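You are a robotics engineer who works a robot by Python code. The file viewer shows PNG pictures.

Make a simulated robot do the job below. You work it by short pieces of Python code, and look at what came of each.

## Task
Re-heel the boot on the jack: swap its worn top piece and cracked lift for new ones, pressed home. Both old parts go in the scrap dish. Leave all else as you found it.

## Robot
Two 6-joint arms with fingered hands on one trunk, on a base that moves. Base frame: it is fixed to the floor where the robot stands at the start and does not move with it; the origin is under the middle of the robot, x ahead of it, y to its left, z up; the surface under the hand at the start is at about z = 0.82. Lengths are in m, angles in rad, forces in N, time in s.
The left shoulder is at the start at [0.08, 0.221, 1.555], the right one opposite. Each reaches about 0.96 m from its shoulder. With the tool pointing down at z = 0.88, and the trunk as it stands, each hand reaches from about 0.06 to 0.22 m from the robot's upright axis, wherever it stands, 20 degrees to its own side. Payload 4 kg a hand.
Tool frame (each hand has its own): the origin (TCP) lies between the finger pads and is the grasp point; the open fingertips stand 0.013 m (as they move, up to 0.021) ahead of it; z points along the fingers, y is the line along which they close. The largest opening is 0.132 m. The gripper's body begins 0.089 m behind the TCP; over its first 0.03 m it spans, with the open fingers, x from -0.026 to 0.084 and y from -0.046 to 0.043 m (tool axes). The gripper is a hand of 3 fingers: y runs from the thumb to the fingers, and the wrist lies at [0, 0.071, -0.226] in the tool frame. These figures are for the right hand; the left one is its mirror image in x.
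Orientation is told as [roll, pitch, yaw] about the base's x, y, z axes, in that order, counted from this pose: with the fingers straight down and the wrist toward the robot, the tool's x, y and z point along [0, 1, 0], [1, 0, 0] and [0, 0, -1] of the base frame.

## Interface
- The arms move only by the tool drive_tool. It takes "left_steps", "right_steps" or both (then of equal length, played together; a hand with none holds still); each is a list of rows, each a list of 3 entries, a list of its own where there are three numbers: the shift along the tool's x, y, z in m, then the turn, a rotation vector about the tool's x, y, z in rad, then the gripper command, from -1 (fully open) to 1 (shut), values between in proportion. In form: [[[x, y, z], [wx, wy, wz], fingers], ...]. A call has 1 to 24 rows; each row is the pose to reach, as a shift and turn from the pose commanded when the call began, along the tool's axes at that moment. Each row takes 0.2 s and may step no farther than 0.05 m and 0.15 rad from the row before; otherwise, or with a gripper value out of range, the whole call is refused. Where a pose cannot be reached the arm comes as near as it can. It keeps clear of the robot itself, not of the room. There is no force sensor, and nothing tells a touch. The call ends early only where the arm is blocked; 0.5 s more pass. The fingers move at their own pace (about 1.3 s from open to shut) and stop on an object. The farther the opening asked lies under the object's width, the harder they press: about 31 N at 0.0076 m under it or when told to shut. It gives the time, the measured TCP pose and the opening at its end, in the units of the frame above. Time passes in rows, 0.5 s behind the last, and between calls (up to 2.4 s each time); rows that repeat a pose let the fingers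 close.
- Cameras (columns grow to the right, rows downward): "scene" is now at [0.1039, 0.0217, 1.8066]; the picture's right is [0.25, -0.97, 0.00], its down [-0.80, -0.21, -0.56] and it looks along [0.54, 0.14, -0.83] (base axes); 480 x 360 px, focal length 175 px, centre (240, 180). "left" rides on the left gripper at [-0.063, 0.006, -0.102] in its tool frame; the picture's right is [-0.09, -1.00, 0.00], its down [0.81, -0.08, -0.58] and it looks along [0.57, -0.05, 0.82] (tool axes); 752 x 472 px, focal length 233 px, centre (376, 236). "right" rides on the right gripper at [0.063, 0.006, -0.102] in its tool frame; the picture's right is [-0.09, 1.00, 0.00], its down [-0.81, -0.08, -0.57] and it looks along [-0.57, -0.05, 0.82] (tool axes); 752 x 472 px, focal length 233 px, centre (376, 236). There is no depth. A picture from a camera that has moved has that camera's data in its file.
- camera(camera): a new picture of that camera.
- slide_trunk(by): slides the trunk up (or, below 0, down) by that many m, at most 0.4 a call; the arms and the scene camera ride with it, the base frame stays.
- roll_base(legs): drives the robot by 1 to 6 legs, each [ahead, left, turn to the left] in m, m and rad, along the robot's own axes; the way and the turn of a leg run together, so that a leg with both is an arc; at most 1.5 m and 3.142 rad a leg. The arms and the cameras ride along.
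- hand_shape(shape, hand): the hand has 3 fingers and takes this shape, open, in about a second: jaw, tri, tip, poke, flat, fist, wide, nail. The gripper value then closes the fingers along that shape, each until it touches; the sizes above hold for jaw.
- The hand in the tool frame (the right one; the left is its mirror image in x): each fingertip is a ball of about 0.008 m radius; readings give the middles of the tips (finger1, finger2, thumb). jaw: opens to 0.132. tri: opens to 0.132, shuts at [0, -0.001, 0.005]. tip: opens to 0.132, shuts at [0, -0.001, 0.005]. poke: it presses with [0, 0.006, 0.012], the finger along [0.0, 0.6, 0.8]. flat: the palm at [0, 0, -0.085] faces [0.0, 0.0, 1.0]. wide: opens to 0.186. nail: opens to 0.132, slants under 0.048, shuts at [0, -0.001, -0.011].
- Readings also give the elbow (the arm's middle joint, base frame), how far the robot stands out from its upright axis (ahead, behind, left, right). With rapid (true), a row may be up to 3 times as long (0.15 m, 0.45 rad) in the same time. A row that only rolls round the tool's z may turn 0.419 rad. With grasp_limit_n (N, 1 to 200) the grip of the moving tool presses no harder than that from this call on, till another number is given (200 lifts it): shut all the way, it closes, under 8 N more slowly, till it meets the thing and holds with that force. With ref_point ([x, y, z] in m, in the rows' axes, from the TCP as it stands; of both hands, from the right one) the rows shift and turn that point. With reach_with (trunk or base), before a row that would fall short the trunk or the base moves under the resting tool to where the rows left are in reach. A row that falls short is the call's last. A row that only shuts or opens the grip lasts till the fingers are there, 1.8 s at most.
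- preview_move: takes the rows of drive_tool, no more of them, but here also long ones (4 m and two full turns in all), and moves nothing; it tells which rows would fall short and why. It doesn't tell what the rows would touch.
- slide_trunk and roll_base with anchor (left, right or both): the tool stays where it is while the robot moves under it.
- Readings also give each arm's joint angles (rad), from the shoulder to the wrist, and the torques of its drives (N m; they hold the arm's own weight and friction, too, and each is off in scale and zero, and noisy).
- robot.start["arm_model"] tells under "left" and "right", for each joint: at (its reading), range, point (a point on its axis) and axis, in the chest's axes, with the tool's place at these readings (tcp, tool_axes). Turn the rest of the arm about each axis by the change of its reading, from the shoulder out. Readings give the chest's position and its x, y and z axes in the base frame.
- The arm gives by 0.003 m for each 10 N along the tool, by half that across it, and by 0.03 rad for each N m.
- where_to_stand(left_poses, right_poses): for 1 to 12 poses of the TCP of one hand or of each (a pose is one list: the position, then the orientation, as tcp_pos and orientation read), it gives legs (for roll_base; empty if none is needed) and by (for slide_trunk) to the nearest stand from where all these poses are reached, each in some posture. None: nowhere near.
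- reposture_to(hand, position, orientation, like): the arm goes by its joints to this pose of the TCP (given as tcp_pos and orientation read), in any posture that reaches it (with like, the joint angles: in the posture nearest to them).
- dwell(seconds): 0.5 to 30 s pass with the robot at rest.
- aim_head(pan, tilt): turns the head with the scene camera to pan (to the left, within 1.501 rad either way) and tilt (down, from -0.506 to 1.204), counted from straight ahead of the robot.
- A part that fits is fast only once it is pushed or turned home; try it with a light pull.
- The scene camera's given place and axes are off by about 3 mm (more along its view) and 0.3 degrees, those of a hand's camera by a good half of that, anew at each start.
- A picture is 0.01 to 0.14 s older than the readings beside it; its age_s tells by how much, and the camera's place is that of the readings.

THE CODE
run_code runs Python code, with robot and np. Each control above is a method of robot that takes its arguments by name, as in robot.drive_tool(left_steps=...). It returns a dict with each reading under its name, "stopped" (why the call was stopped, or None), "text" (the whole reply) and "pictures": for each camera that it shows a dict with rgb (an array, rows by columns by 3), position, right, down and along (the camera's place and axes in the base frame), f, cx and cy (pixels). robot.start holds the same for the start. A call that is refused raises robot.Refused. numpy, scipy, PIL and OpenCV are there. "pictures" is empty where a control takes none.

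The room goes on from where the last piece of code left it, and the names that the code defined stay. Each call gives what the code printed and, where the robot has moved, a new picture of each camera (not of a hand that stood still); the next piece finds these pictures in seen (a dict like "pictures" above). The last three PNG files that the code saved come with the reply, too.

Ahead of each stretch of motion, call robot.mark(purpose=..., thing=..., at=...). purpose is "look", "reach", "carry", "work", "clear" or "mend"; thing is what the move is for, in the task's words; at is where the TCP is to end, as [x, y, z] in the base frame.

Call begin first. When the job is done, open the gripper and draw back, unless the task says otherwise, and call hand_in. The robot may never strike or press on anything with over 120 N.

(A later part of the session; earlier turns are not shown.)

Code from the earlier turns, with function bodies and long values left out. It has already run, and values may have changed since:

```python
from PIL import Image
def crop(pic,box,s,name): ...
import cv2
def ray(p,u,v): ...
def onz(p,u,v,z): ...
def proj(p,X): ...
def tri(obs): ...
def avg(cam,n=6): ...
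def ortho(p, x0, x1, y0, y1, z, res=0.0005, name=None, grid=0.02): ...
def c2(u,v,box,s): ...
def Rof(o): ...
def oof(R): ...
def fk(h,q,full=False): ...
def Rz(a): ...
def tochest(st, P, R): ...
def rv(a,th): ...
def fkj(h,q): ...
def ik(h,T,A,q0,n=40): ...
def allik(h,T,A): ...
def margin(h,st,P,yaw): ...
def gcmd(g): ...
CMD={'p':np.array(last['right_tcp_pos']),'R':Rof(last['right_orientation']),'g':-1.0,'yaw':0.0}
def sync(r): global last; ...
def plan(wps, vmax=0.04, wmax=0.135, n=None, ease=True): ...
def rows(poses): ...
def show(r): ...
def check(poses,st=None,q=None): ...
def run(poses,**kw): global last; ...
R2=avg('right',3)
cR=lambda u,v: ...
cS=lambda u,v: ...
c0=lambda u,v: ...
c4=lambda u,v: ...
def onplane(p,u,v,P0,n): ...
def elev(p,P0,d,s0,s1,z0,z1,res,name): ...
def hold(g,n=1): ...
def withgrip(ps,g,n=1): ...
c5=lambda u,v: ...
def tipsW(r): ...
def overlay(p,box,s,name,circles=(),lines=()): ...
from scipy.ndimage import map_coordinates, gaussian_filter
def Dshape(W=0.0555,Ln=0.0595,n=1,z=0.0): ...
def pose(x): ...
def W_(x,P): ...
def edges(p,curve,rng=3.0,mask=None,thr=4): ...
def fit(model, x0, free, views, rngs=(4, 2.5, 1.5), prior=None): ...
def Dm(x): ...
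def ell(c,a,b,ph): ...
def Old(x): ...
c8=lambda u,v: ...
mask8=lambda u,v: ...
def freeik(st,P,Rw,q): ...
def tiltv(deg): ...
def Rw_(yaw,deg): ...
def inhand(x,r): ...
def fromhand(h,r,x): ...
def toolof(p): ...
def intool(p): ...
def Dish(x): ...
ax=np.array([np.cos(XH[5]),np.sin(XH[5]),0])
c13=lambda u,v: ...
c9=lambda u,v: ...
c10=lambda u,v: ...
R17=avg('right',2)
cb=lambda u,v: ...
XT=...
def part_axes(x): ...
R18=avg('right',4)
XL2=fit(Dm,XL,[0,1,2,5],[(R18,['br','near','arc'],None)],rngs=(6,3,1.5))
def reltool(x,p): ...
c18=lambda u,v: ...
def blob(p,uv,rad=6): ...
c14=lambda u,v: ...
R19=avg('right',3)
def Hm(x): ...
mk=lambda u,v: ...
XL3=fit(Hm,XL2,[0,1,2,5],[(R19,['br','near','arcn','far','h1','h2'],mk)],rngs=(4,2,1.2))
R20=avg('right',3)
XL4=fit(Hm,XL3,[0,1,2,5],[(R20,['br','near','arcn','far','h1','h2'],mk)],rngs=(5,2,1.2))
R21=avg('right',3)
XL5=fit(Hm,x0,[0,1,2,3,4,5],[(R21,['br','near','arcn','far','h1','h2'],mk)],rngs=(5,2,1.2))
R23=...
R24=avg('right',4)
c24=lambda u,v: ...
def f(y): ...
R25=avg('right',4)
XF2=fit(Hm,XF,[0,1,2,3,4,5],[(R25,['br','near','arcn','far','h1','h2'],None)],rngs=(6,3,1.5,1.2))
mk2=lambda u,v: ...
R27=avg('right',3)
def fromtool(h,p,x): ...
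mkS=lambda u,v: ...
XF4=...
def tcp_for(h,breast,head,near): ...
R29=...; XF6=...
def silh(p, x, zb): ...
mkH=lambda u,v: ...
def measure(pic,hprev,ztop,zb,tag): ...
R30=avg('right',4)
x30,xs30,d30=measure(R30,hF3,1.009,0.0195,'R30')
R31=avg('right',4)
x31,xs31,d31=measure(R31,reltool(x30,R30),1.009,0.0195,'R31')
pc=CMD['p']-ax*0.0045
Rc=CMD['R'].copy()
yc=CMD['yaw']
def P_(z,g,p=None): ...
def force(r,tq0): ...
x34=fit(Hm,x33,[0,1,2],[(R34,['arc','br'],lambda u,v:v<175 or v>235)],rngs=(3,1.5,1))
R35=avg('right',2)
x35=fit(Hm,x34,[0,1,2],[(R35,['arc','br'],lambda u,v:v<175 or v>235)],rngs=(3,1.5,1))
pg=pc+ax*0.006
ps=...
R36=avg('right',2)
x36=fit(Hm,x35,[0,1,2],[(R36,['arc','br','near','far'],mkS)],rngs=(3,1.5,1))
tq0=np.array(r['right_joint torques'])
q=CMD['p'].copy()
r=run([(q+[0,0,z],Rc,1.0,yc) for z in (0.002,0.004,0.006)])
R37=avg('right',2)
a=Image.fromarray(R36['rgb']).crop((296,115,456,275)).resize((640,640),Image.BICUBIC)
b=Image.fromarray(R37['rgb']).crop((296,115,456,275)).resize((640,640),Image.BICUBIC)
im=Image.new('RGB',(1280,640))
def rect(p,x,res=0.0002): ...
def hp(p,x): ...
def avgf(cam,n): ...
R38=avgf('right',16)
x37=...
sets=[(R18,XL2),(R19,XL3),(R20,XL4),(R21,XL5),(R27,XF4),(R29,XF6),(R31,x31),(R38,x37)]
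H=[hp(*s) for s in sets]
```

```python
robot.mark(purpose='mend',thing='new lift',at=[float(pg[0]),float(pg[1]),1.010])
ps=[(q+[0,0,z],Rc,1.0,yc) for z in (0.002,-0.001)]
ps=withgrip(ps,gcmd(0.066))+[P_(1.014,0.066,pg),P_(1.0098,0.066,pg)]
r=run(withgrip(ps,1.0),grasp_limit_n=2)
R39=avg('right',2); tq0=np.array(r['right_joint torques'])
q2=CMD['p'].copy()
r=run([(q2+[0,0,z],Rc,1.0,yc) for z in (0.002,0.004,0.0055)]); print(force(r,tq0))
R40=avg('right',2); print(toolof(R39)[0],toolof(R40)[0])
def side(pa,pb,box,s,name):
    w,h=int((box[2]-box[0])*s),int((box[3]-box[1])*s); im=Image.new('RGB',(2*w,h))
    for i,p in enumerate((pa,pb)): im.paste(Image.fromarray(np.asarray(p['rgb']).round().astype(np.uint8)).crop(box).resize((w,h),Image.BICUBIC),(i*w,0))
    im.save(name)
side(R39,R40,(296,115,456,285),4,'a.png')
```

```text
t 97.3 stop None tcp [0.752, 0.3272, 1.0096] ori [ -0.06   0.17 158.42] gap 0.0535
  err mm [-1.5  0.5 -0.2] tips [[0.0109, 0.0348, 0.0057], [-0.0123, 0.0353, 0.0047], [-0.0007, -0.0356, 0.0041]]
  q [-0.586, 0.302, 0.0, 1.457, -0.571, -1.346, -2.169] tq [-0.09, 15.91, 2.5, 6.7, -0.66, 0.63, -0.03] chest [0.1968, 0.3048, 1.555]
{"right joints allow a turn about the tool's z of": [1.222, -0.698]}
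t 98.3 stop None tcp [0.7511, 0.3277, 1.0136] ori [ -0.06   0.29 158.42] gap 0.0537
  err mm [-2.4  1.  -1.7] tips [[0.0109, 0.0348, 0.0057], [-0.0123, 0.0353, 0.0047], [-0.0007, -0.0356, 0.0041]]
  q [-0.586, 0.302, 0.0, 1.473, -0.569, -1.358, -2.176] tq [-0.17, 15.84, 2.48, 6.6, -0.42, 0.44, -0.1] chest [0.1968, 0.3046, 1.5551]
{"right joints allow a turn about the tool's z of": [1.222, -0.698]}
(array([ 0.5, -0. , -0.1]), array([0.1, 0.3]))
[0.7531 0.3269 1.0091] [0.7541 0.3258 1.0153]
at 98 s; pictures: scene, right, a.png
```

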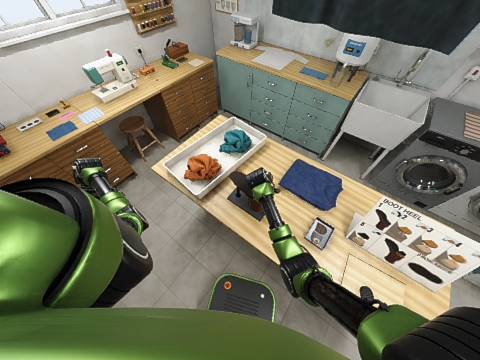

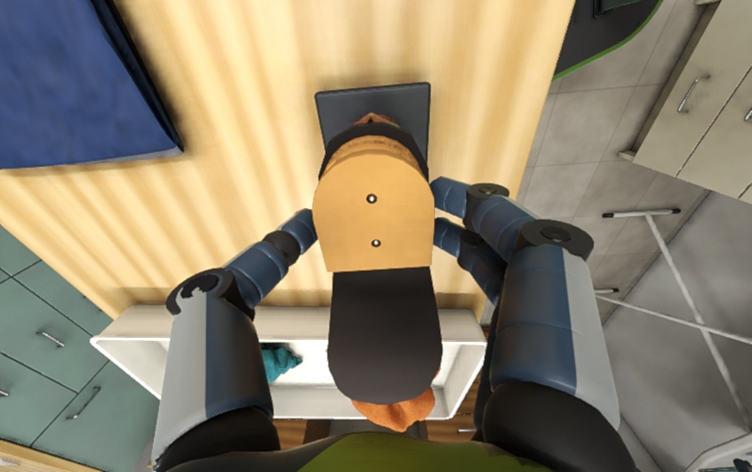

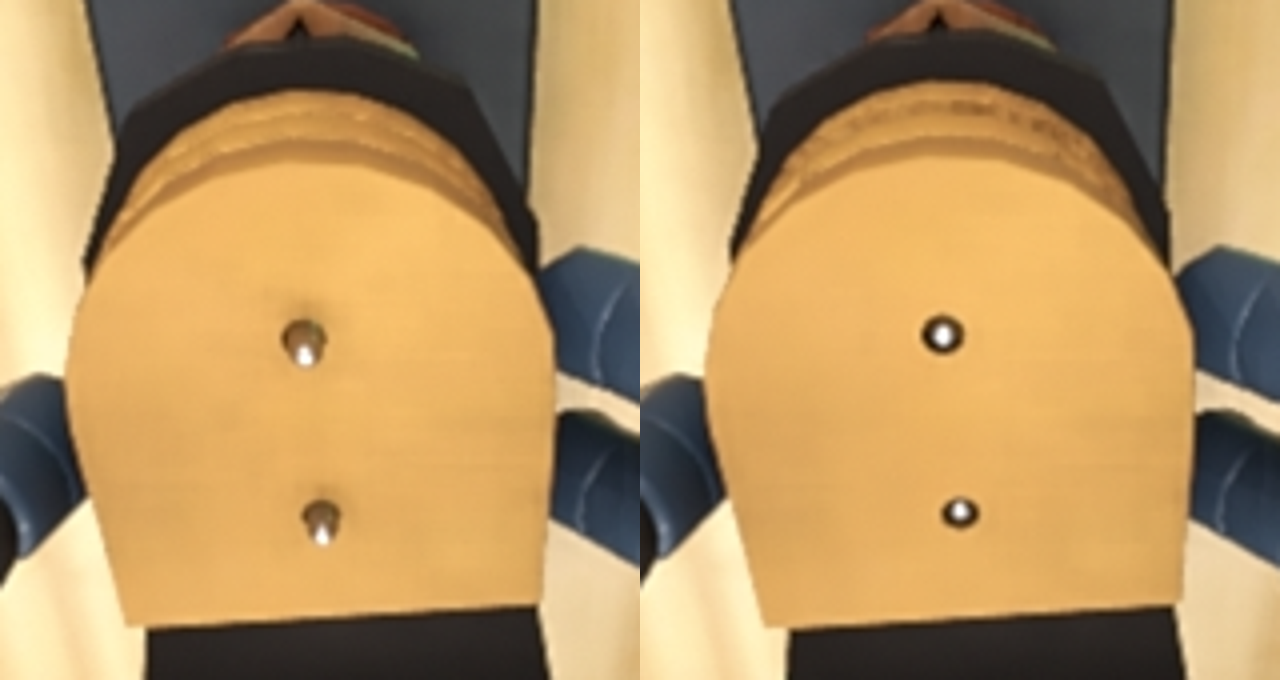

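```python
robot.mark(purpose='clear',thing='new lift',at=[float(pg[0]),float(pg[1]),1.009])
ps=[(q2+[0,0,z],Rc,1.0,yc) for z in (0.002,-0.0015)]
r=run(withgrip(ps,gcmd(0.068)))
R41=avgf('right',8)
def prof(p,u0,v0,v1):
    return np.asarray(p['rgb'],float)[v0:v1,u0-6:u0+6].mean(1)
for nm,p in (('R29',R29),('R31',R31),('R36',R36),('R41',R41)):
    print(nm,prof(p,372,124,160)[:,0].round().astype(int))
side(R29,R41,(326,120,416,180),7,'a.png')
side(R19,R23,(296,130,436,190),4.5,'b.png')
side(R24,R25,(320,130,425,230),6,'c.png')
```

```text
t 99.7 stop None tcp [0.7514, 0.3277, 1.0071] ori [ -0.06   0.17 158.42] gap 0.0671
  err mm [-2.1  1.  -1.2] tips [[0.0124, 0.0423, 0.0053], [-0.0119, 0.0419, 0.0052], [0.0006, -0.0432, 0.0045]]
  q [-0.585, 0.3, 0.0, 1.454, -0.571, -1.342, -2.166] tq [-0.41, 15.54, 2.61, 6.76, -0.47, 0.5, -0.13] chest [0.1967, 0.3047, 1.5551]
{"right joints allow a turn about the tool's z of": [1.222, -0.698]}
R29 [ 43  44  48  96 166 197 207 201 200 207 201 191 191 193 191 192 191 188
 186 185 182 180 180 182 188 189 191 196 208 235 248 248 248 248 248 248]
R31 [ 44  43  42  42  42  42  42  44  76 143 188 204 204 192 199 205 210 207
 183 175 169 168 168 171 181 184 186 192 200 220 240 246 246 245 246 246]
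R36 [ 43  44  43  42  42  42  42  52 111 182 201 209 212 203 202 207 212 214
 208 185 181 186 193 207 234 246 247 247 246 246 245 245 245 244 245 245]
R41 [ 69  57  51  49  46  42  41  40  41  40  40  40  41  43  85 150 175 185
 197 208 215 193 191 197 201 207 209 181 169 173 180 186 194 213 231 236]
at 100 s; pictures: scene, right, a.png, b.png, c.png
```

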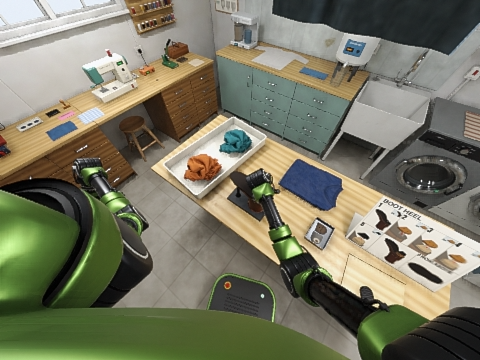

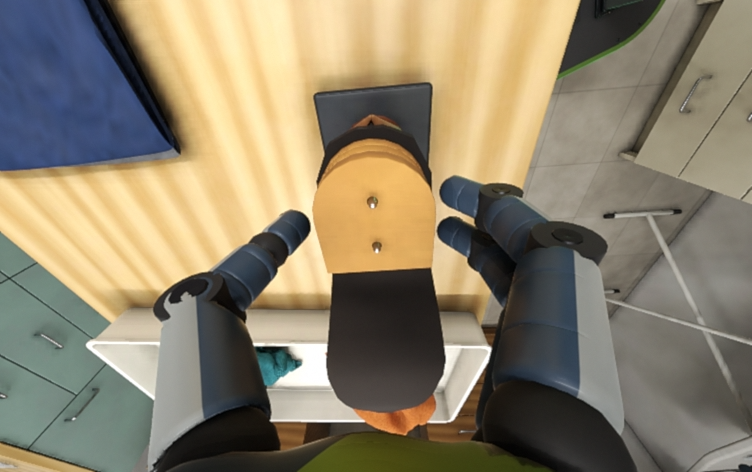

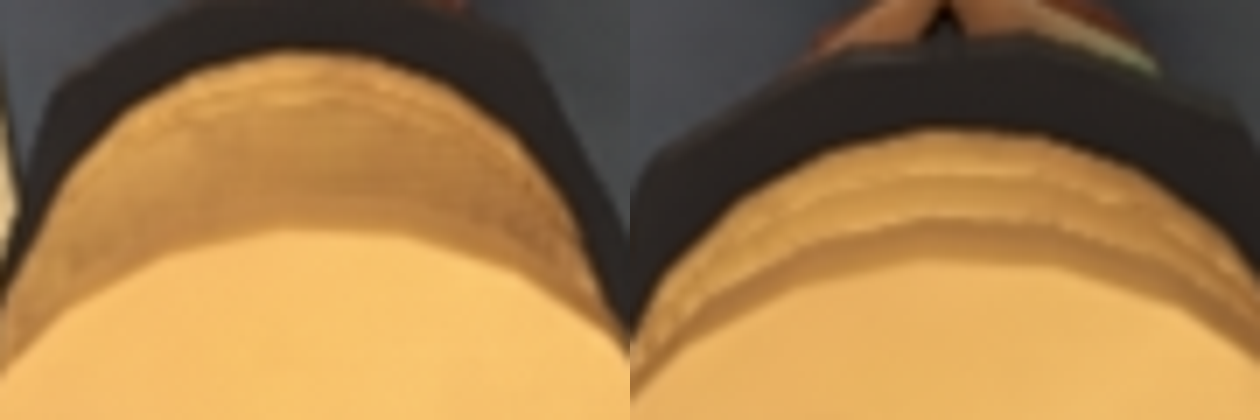

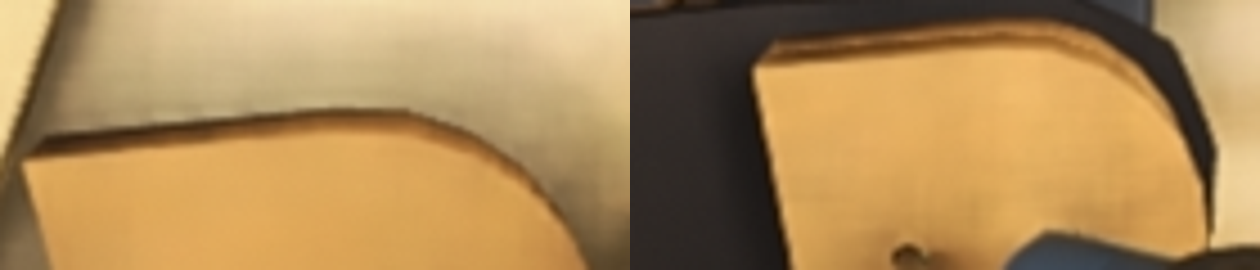

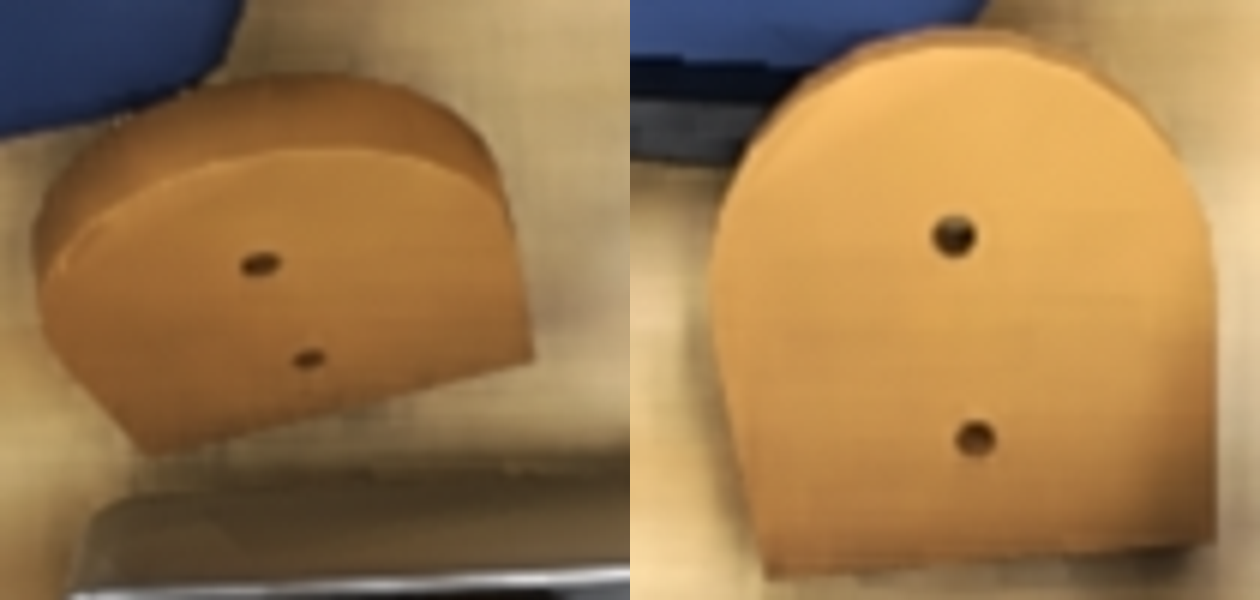

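```python
def facefit(p,x,mask):
    hs=[blob(p,proj(p,W_(x,[s,0,0])),7) for s in (-0.0169,-0.0411)]
    def prior(xx): return np.r_[10*(proj(p,W_(xx,[-xx[8],0,0]))-hs[0]),10*(proj(p,W_(xx,[-xx[8]-0.0242,0,0]))-hs[1])]
    y=fit(Dm,np.r_[x[:8],0.0169],[0,1,2,5,6,7,8],[(p,['br','near','arc','far'],mask)],rngs=(1.5,1.2),prior=prior); return y
for nm,p,x,m in (('R18',R18,XL2,None),('R19',R19,XL3,mk),('R21',R21,XL5,mk),('R25',R25,XF2,None),('R27',R27,XF4,mkS),('R29',R29,XF6,mkS),('R30',R30,x30,mkS)):
    y=facefit(p,x,m); print(nm,'W,L,front hole mm',(y[6:9]*1000).round(2))
# new top piece from the close views
def TopM(x):
    d=Dm(x); B=[W_(x,k) for k in Dshape(x[6],x[7],z=-x[8])]; d.update(brb=B[0],nearb=B[1],arcb=B[2],farb=B[3]); return d
xt=np.r_[XT,0.0097]
overlay(R21,(395,255,505,345),10,'a.png',lines=list(TopM(xt).values()))
overlay(R17,(652,310,752,390),11,'b.png',lines=list(TopM(xt).values()))
```

```text
fit n 84 rms px 0.41 med 0.22
R18 W,L,front hole mm [56.46 60.05 17.  ]
fit n 60 rms px 0.34 med 0.15
R19 W,L,front hole mm [56.55 60.   16.96]
fit n 56 rms px 0.44 med 0.32
R21 W,L,front hole mm [56.57 59.98 17.  ]
fit n 78 rms px 0.29 med 0.12
R25 W,L,front hole mm [56.66 61.08 17.31]
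fit n 59 rms px 0.28 med 0.2
R27 W,L,front hole mm [56.09 60.56 17.16]
fit n 65 rms px 0.29 med 0.1
R29 W,L,front hole mm [55.98 60.16 17.13]
fit n 65 rms px 0.25 med 0.1
R30 W,L,front hole mm [56.02 60.14 17.15]
at 100 s; pictures: a.png, b.png
```

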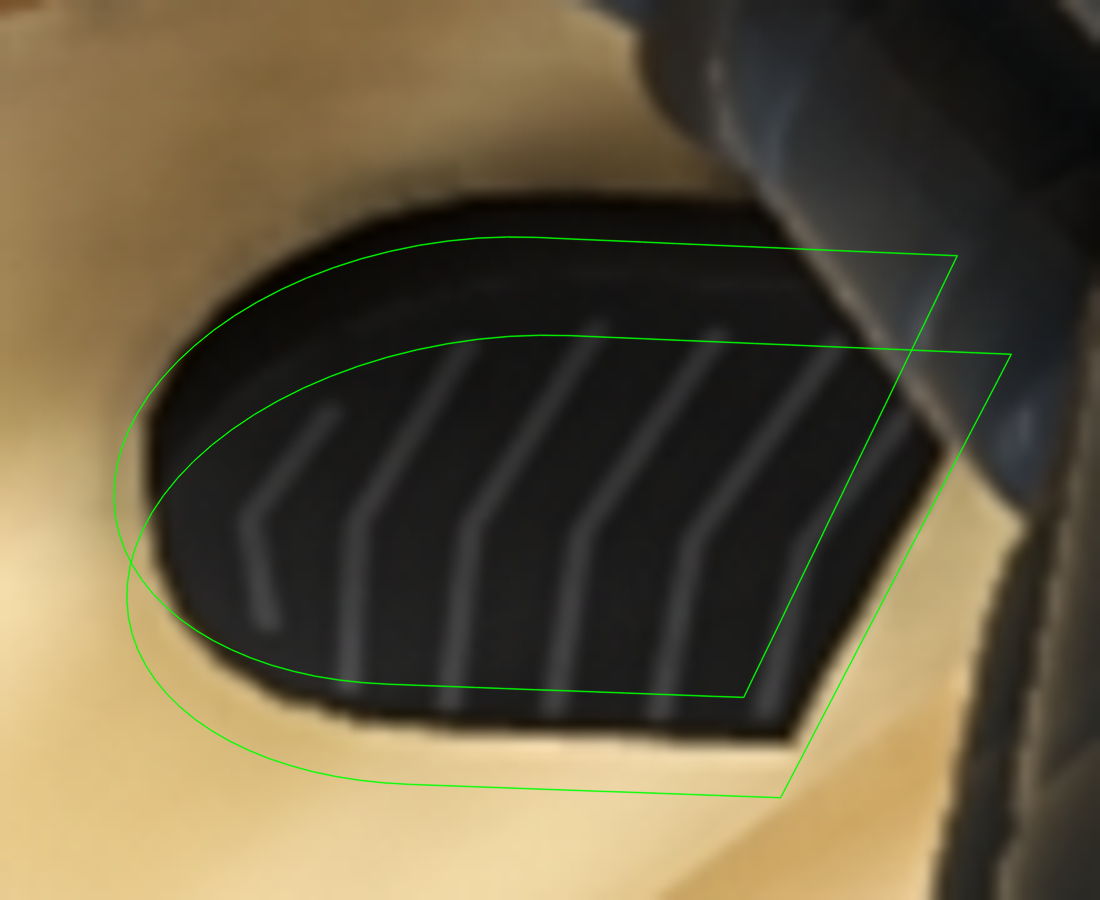

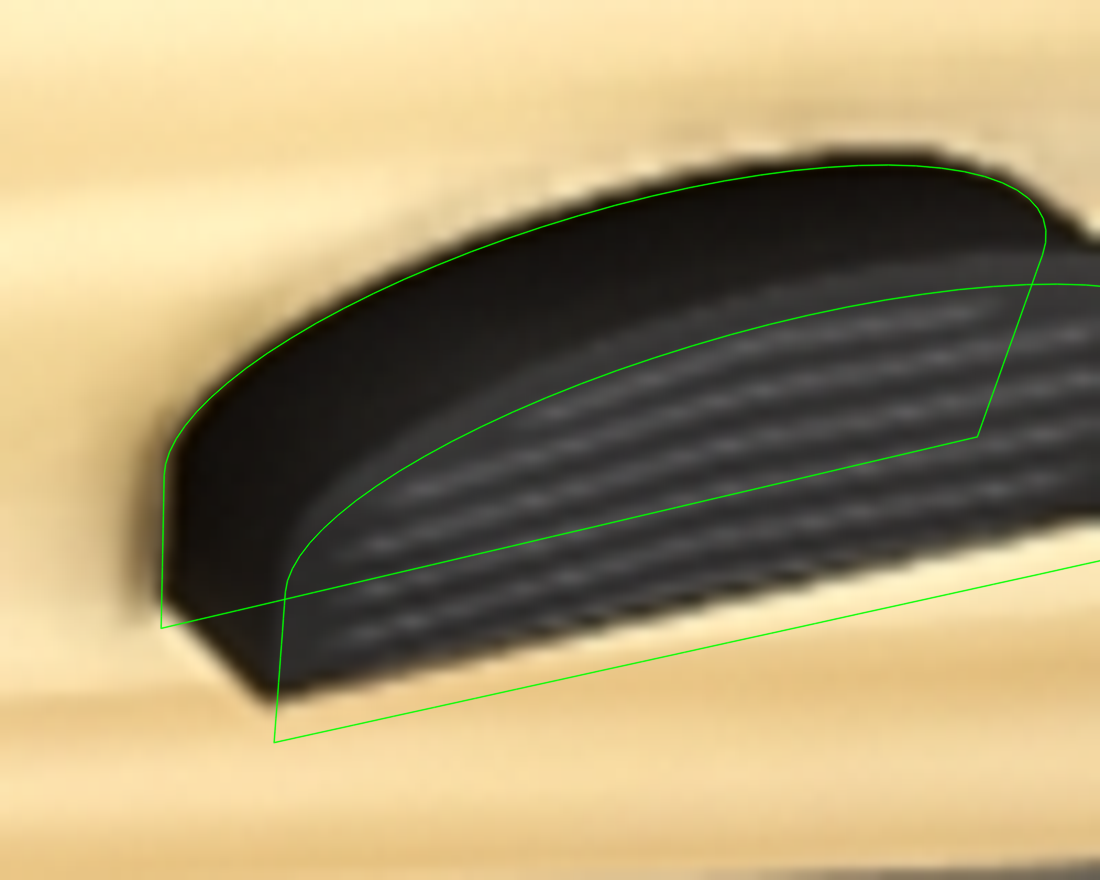

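```python
def Sil(p,x):
    # silhouette of the whole prism, as separate curves (top or bottom edge, whichever is outermost)
    T=Dm(x); B=dict(zip(T,[W_(x,k) for k in Dshape(x[6],x[7],z=-x[8])])); out={}; Rm=pose(x)[1]
    c=W_(x,[-(x[7]-x[6]/2),0,0]); N={'br':Rm[:,0],'near':Rm[:,1],'far':-Rm[:,1]}
    for k in T:
        n=T[k]-c if k=='arc' else N[k]; vis=((np.array(p['position'])-T[k])*n).sum(1)>0
        out[k]=np.where(vis[:,None],B[k],T[k])
    return out
xt=np.r_[0.432,-0.243,0.840,0,0,np.radians(186),0.056,0.060,0.009]
for nm,p,m in (('R21',R21,lambda u,v: u<465 or v>305),('R18',R18,lambda u,v:u<462 or v>295),('R17',R17,lambda u,v:u<748),('R2',R2,None)):
    y=fit(lambda x:Sil(p,x),xt,[0,1,5] if nm=='R2' else [0,1,5,8],[(p,['br','near','arc','far'],m)],rngs=(6,3,1.5,1.2)); print(nm,y[[0,1,2,8]],np.degrees(y[5]))
XT2=np.r_[0.4305,-0.2425,0.840,0,0,np.radians(186),0.056,0.060,0.009]
aT,lT=part_axes(XT2); GT=XT2[:3]*[1,1,0]-aT*0.030
sv=dict(CMD)
w=[(CMD['p']+[0,0,0.042],158,gcmd(0.070)),((0.70,0.20,1.04),125,gcmd(0.072)),((0.56,-0.07,0.95),55,gcmd(0.074)),(GT+[0.008,0.02,0.892],10,gcmd(0.074)),(GT+[0,0,0.876],6,gcmd(0.074))]
ps=plan(w,vmax=0.04,wmax=0.14); c=check(ps); print(len(ps)); print(c.round(2)[::3],c[-1].round(2))
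print(robot.preview_move(right_steps=rows(ps[:24]))['text'])
CMD.update(p=ps[-1][0],R=ps[-1][1],yaw=ps[-1][3])
ps2=plan([(GT+[0,0,0.843],6,0),((0.448,-0.13,0.845),27,0),((0.448,-0.13,0.839),27,0),((0.455,-0.125,0.87),27,0)],vmax=0.02)
print(check(ps2,q=np.r_[c[-1][:2],0,c[-1][2:6]]).round(2))
CMD.update(sv)
```

```text
fit n 64 rms px 0.2 med 0.1
R21 [ 0.43   -0.2431  0.84    0.0077] 185.02243437308385
fit n 61 rms px 0.14 med 0.1
R18 [ 0.4307 -0.2415  0.84    0.0083] 185.5960674469113
fit n 63 rms px 0.16 med 0.1
R17 [ 0.4299 -0.242   0.84    0.0082] 186.63279401414877
fit n 80 rms px 0.48 med 0.38
R2 [ 0.4287 -0.2417  0.84    0.009 ] 186.2309682102462
27
[[-0.58  0.32  1.47 -0.57 -1.37 -2.19  0.  ]
 [-0.55  0.28  1.59 -0.6  -1.51 -2.15  0.  ]
 [-0.44  0.15  1.76 -0.69 -1.7  -1.94  0.  ]
 [-0.31  0.04  1.84 -0.72 -1.81 -1.78  0.  ]
 [-0.13 -0.05  1.86 -0.73 -1.86 -1.62  0.  ]
 [ 0.09 -0.1   1.84 -0.71 -1.86 -1.48  0.  ]
 [ 0.34 -0.11  1.76 -0.68 -1.86 -1.35  0.  ]
 [ 0.58 -0.07  1.67 -0.65 -1.88 -1.22  0.  ]
 [ 0.8   0.02  1.49 -0.61 -1.87 -1.09  0.  ]] [ 0.89  0.09  1.35 -0.59 -1.82 -1.03  0.  ]
every row is in reach
right fingertips at the last pose, as now bent (base frame): [[0.519, -0.164, 0.9], [0.526, -0.187, 0.9], [0.441, -0.201, 0.901]]
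[[ 0.89  0.1   1.31 -0.59 -1.8  -1.01  0.  ]
 [ 0.89  0.12  1.23 -0.58 -1.74 -0.97  0.  ]
 [ 0.88  0.11  1.22 -0.58 -1.73 -0.97  0.  ]
 [ 0.85  0.06  1.28 -0.59 -1.73 -1.    0.  ]
 [ 0.8  -0.01  1.37 -0.6  -1.72 -1.03  0.  ]
 [ 0.74 -0.09  1.45 -0.62 -1.7  -1.07  0.  ]
 [ 0.68 -0.15  1.51 -0.62 -1.69 -1.08  0.  ]
 [ 0.65 -0.18  1.54 -0.63 -1.69 -1.09  0.  ]
 [ 0.65 -0.17  1.52 -0.62 -1.67 -1.08  0.  ]
 [ 0.63 -0.18  1.58 -0.62 -1.72 -1.09  0.  ]
 [ 0.62 -0.19  1.62 -0.62 -1.76 -1.11  0.  ]]
at 100 s; pictures: scene
```

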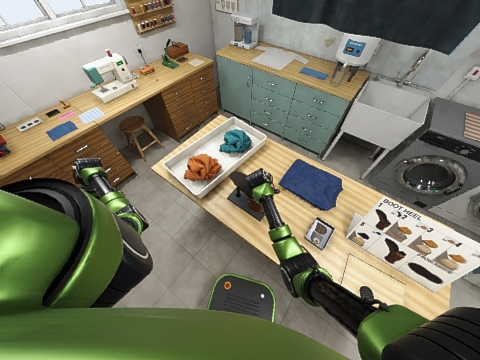

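```python
XT2=np.r_[0.4302,-0.2422,0.840,0,0,np.radians(185.7),0.056,0.060,0.0085]
aT,lT=part_axes(XT2); GT=XT2[:3]*[1,1,0]-aT*0.030
robot.mark(purpose='reach',thing='new top piece',at=list(map(float,GT+[0,0,0.872])))
w=[(CMD['p']+[0,0,0.042],155,gcmd(0.072)),((0.70,0.20,1.04),123,gcmd(0.072)),((0.56,-0.07,0.95),55,gcmd(0.072)),(GT+[0.008,0.02,0.89],11,gcmd(0.072)),(GT+[0.002,0,0.875],5.7,gcmd(0.072))]
ps=plan(w,vmax=0.046,wmax=0.146); print(len(ps))
r=run(ps)
R42=avg('right',4); S42=avg('scene',2)
XT3=fit(lambda x:Sil(R42,x),XT2,[0,1,2,5],[(R42,['br','near','arc','far'],None)],rngs=(6,3,1.5,1.2)); print(XT3,np.degrees(XT3[5]),reltool(XT3,R42)); print(toolof(R42)[0])
overlay(R42,(276,110,476,270),6,'a.png',lines=list(Dm(XT3).values())+list(Sil(R42,XT3).values()))
ortho(R42,0.38,0.56,-0.30,-0.08,0.8308,0.0002,'b.png',0.01)
```

```text
23
t 105.4 stop None tcp [0.4605, -0.2387, 0.8727] ori [-0.06 -0.06  5.73] gap 0.071
  err mm [-1.6  0.5 -2.3] tips [[0.012, 0.0426, 0.0052], [-0.0114, 0.0433, 0.0054], [-0.0009, -0.0462, 0.0043]]
  q [0.883, 0.089, 0.0, 1.337, -0.583, -1.812, -1.016] tq [-0.58, 11.46, 2.41, 5.45, -0.3, 0.01, -0.05] chest [0.196, 0.3018, 1.5556]
{"right joints allow a turn about the tool's z of": [0.524, -1.92]}
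fit n 80 rms px 0.14 med 0.09
[ 0.4273 -0.2434  0.8392  0.      0.      3.2517  0.056   0.06    0.0085] 186.30863903943097 (array([-0.001 , -0.0345,  0.0339]), array([[-0.0097, -1.    , -0.0025],
       [-1.    ,  0.0096,  0.0014],
       [-0.0014,  0.0026, -1.0001]]))
[ 0.4614 -0.2389  0.8731]
at 105 s; pictures: scene, right, a.png, b.png
```

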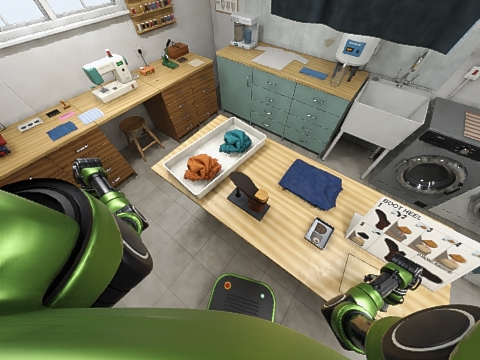

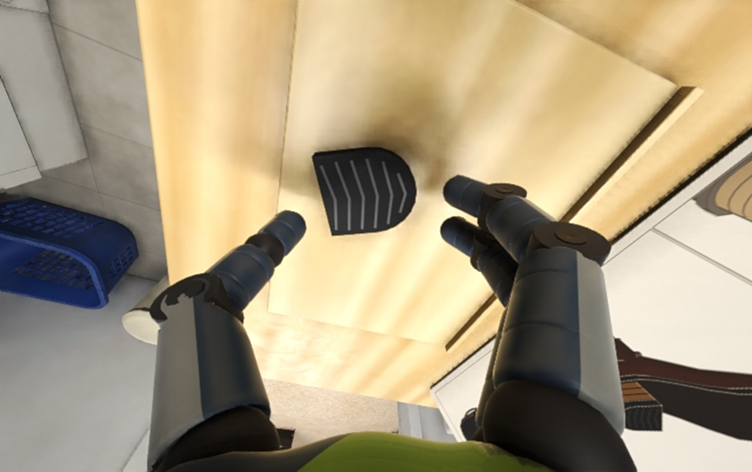

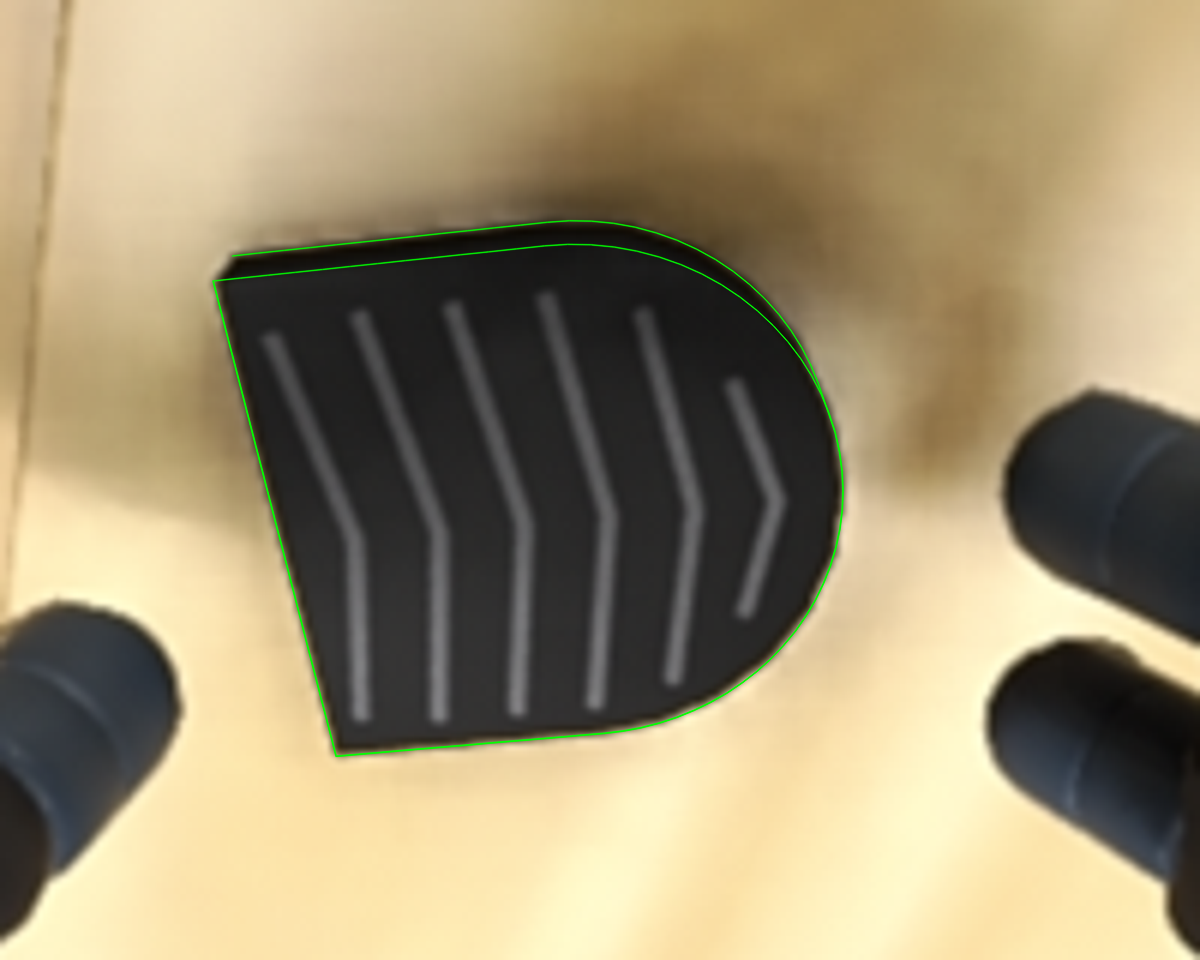

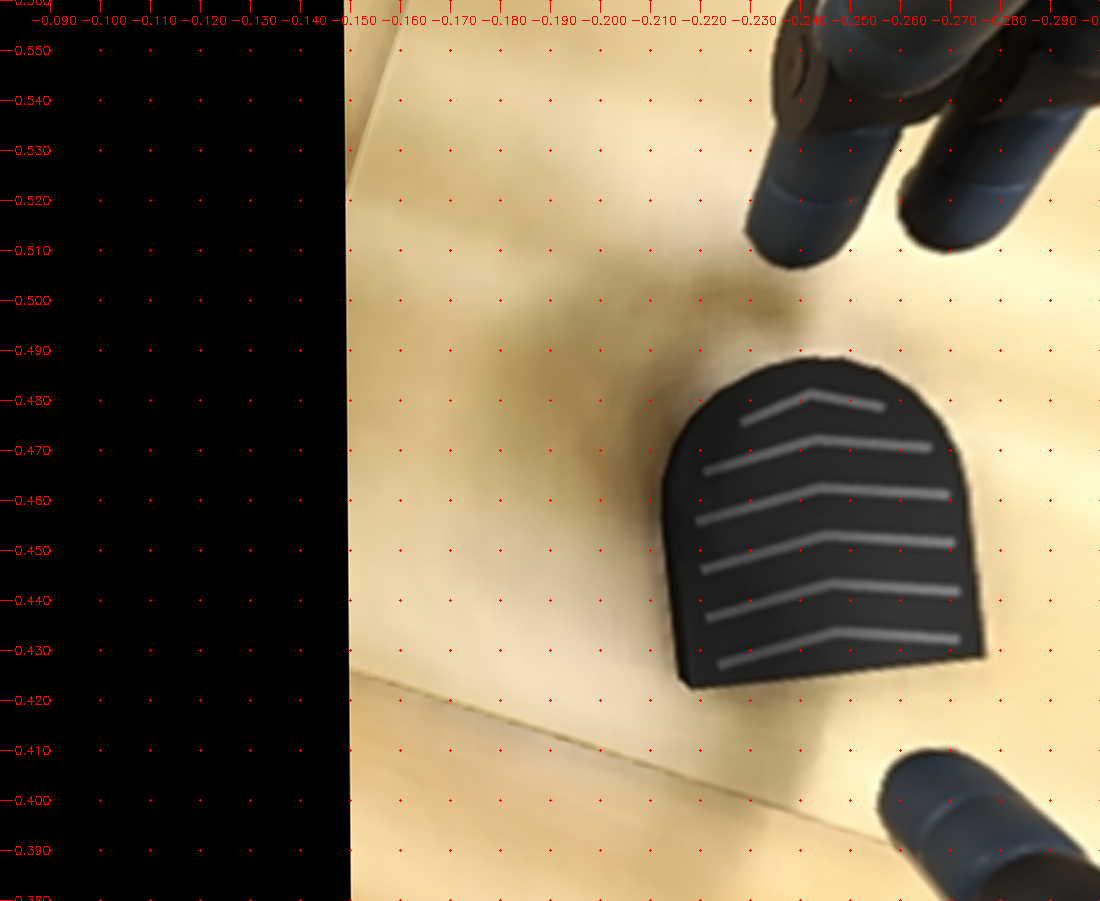

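```python
Rt=toolof(R42)[1]
tg=CMD['p']+Rt@np.array([-0.001,-0.0048,0.0285])
robot.mark(purpose='reach',thing='new top piece',at=list(map(float,tg)))
ps=plan([(tg+[0,0,0.013],6.2,gcmd(0.068)),(tg,6.2,gcmd(0.066))],vmax=0.011)
r=run(withgrip(ps,1.0),grasp_limit_n=2.5)
R43=avg('right',3)
mkT=lambda u,v: not (u>422 or (u<332 and 203<v<250))
def fitT(p,x0,free=(0,1,2,5),rngs=(5,2.5,1.5,1.2),mask=mkT):
    return fit(lambda x:Sil(p,x),x0,list(free),[(p,['br','near','arc','far'],mask)],rngs=rngs)
XT4=fitT(R43,XT3); print(XT4,np.degrees(XT4[5]),reltool(XT4,R43)); print(toolof(R43)[0])
overlay(R43,(276,130,476,290),6,'a.png',lines=list(Dm(XT4).values())+list(Sil(R43,XT4).values()))
```

```text
t 107.7 stop None tcp [0.4553, -0.239, 0.8452] ori [-0.11  0.    6.3 ] gap 0.055
  err mm [-2.1  1.8 -1.3] tips [[0.0116, 0.0346, 0.0054], [-0.0122, 0.0358, 0.0054], [0.0004, -0.0374, 0.0048]]
  q [0.888, 0.106, 0.0, 1.227, -0.579, -1.728, -0.977] tq [-0.06, 9.8, 2.46, 5.09, -0.25, 0.07, -0.1] chest [0.1959, 0.3021, 1.5556]
{"right joints allow a turn about the tool's z of": [4.189, -1.92]}
fit n 55 rms px 0.17 med 0.1
[ 0.4278 -0.2443  0.8394  0.      0.      3.2539  0.056   0.06    0.0085] 186.43217501223933 (array([-0.0009, -0.0307,  0.0048]), array([[-0.0015, -1.    , -0.0022],
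       [-1.0001,  0.0014,  0.001 ],
       [-0.0009,  0.0021, -1.    ]]))
[ 0.4582 -0.24    0.8442]
at 108 s; pictures: scene, right, a.png
```

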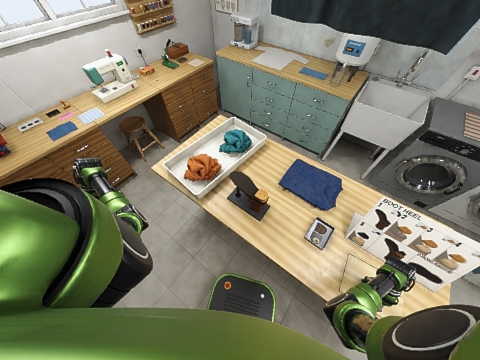

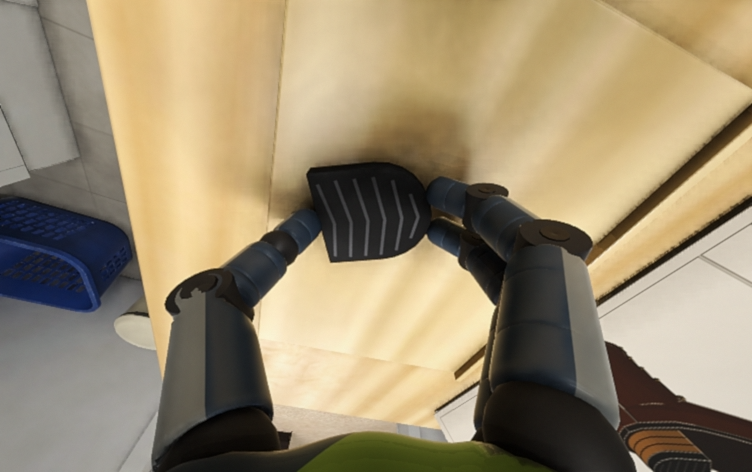

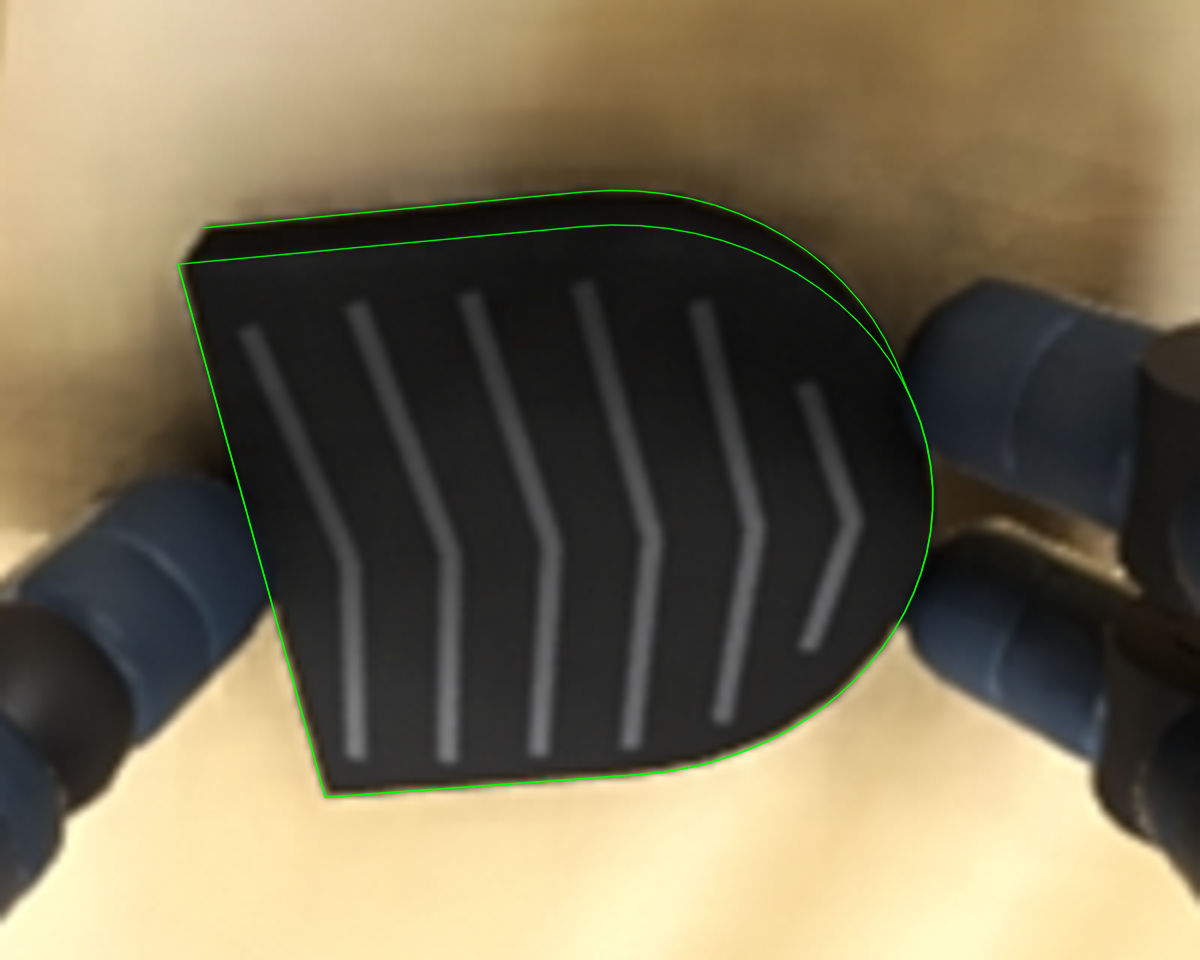

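```python
hT=reltool(XT4,R43)
t1,y1=tcp_for(hT,[0.4182,-0.1456,0.8394],np.radians(207.2),27)
d=t1-toolof(R43)[0]; d[2]=0.0004; print(t1,y1,d)
robot.mark(purpose='carry',thing='new top piece',at=list(map(float,CMD['p']+d)))
r=run(plan([(CMD['p']+d,y1,1.0)],vmax=0.014))
R44=avg('right',3)
XT5=fitT(R44,fromtool(hT,R44,XT4)); print(XT5,np.degrees(XT5[5]),reltool(XT5,R44)); print(toolof(R44)[0])
im=ortho(R44,0.38,0.54,-0.22,-0.06,XT5[2]-0.0085,0.00016,None,0.01)
def o2(P): return (int(round((-0.06-P[1])/0.00016)),int(round((0.54-P[0])/0.00016)))
for c in Dm(XT5).values(): cv2.polylines(im,[np.array([o2(P) for P in c],np.int32)],False,(0,255,0),1)
cv2.circle(im,o2(W_(XT5,[-0.0274,0,0])),4,(0,255,0),-1)
for t in toolof(R44)[0]+np.array(r['right_fingertips'])@toolof(R44)[1].T: cv2.circle(im,o2(t),50,(0,255,255),1)
Image.fromarray(im).save('a.png')
```

```text
[ 0.4452 -0.1308  0.8442] 27.11505806060391 [-0.0131  0.1092  0.0004]
t 110.2 stop None tcp [0.4432, -0.1301, 0.8443] ori [ 0.29  0.17 27.04] gap 0.0551
  err mm [-1.2  1.5 -2.6] tips [[0.0119, 0.0358, 0.0055], [-0.0122, 0.0358, 0.0054], [0.0005, -0.0365, 0.0041]]
  q [0.656, -0.183, 0.0, 1.539, -0.623, -1.679, -1.1] tq [-0.17, 5.01, 2.17, 5.98, -0.43, 0.06, -0.13] chest [0.1961, 0.304, 1.555]
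{"right joints allow a turn about the tool's z of": [0.873, -1.571]}
fit n 54 rms px 0.17 med 0.1
[ 0.4179 -0.1456  0.8389 -0.0063 -0.0027 -2.6669  0.056   0.06    0.0085] -152.80419695004207 (array([-0.0007, -0.0302,  0.0049]), array([[-0.0019, -1.    , -0.0022],
       [-0.9999,  0.0019,  0.001 ],
       [-0.0009,  0.0022, -1.    ]]))
[ 0.4445 -0.1311  0.8437]
at 110 s; pictures: scene, right, a.png
```

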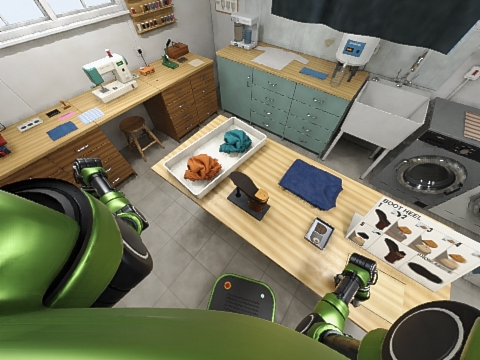

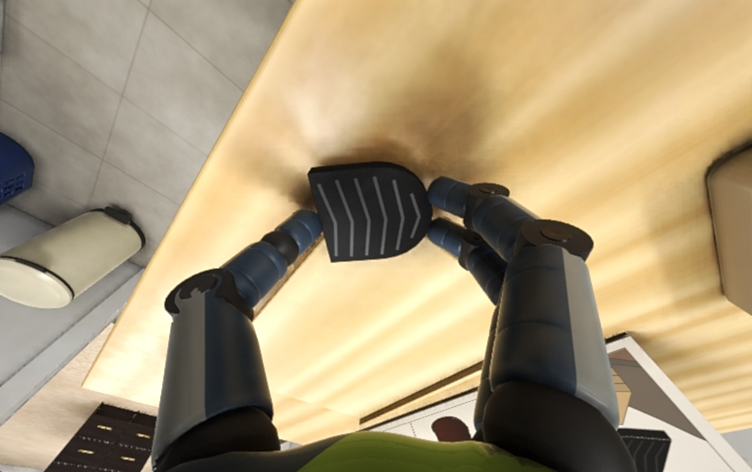

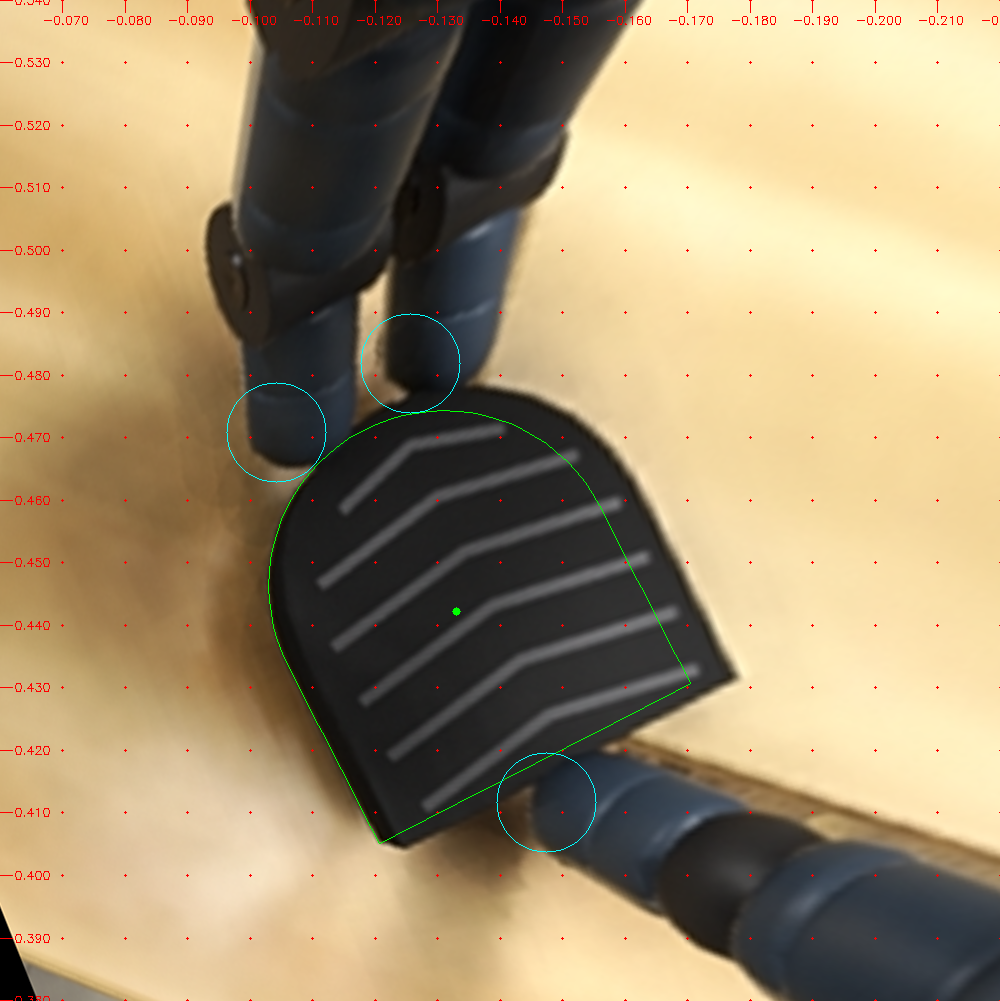

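```python
q=CMD['p'].copy(); Rc=CMD['R'].copy(); yc=CMD['yaw']
robot.mark(purpose='reach',thing='new top piece',at=list(map(float,q+[0,0,-0.005])))
ps=[(q+[0,0,-0.0005],Rc,gcmd(0.065),yc)]*2+[(q+[0,0,z],Rc,gcmd(0.065),yc) for z in (-0.003,-0.0052)]
r=run(withgrip(ps,1.0),grasp_limit_n=7)
R45=avg('right',3)
XT6=fitT(R45,XT5); print(XT6,np.degrees(XT6[5]),reltool(XT6,R45)); print(toolof(R45)[0])
overlay(R45,(276,130,476,290),6,'a.png',lines=list(Dm(XT6).values())+list(Sil(R45,XT6).values()))
```

```text
t 113.1 stop None tcp [0.4426, -0.1313, 0.8379] ori [ 0.29  0.17 27.04] gap 0.0537
  err mm [-1.8  0.3 -3.8] tips [[0.0119, 0.0352, 0.0052], [-0.0125, 0.0355, 0.0051], [0.0005, -0.0365, 0.0041]]
  q [0.656, -0.178, 0.0, 1.518, -0.621, -1.665, -1.091] tq [-0.99, 5.56, 2.36, 5.41, -0.55, -0.11, -0.05] chest [0.196, 0.304, 1.5549]
{"right joints allow a turn about the tool's z of": [0.873, -1.571]}
fit n 53 rms px 0.17 med 0.1
[ 0.4188 -0.1467  0.8399 -0.0063 -0.0027 -2.6718  0.056   0.06    0.0085] -153.08286684960453 (array([-0.0004, -0.0302, -0.0006]), array([[ 0.0028, -1.0001, -0.0029],
       [-0.9999, -0.0027,  0.0023],
       [-0.0023,  0.0029, -0.9999]]))
[ 0.4455 -0.1325  0.8393]
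at 113 s; pictures: scene, right, a.png
```

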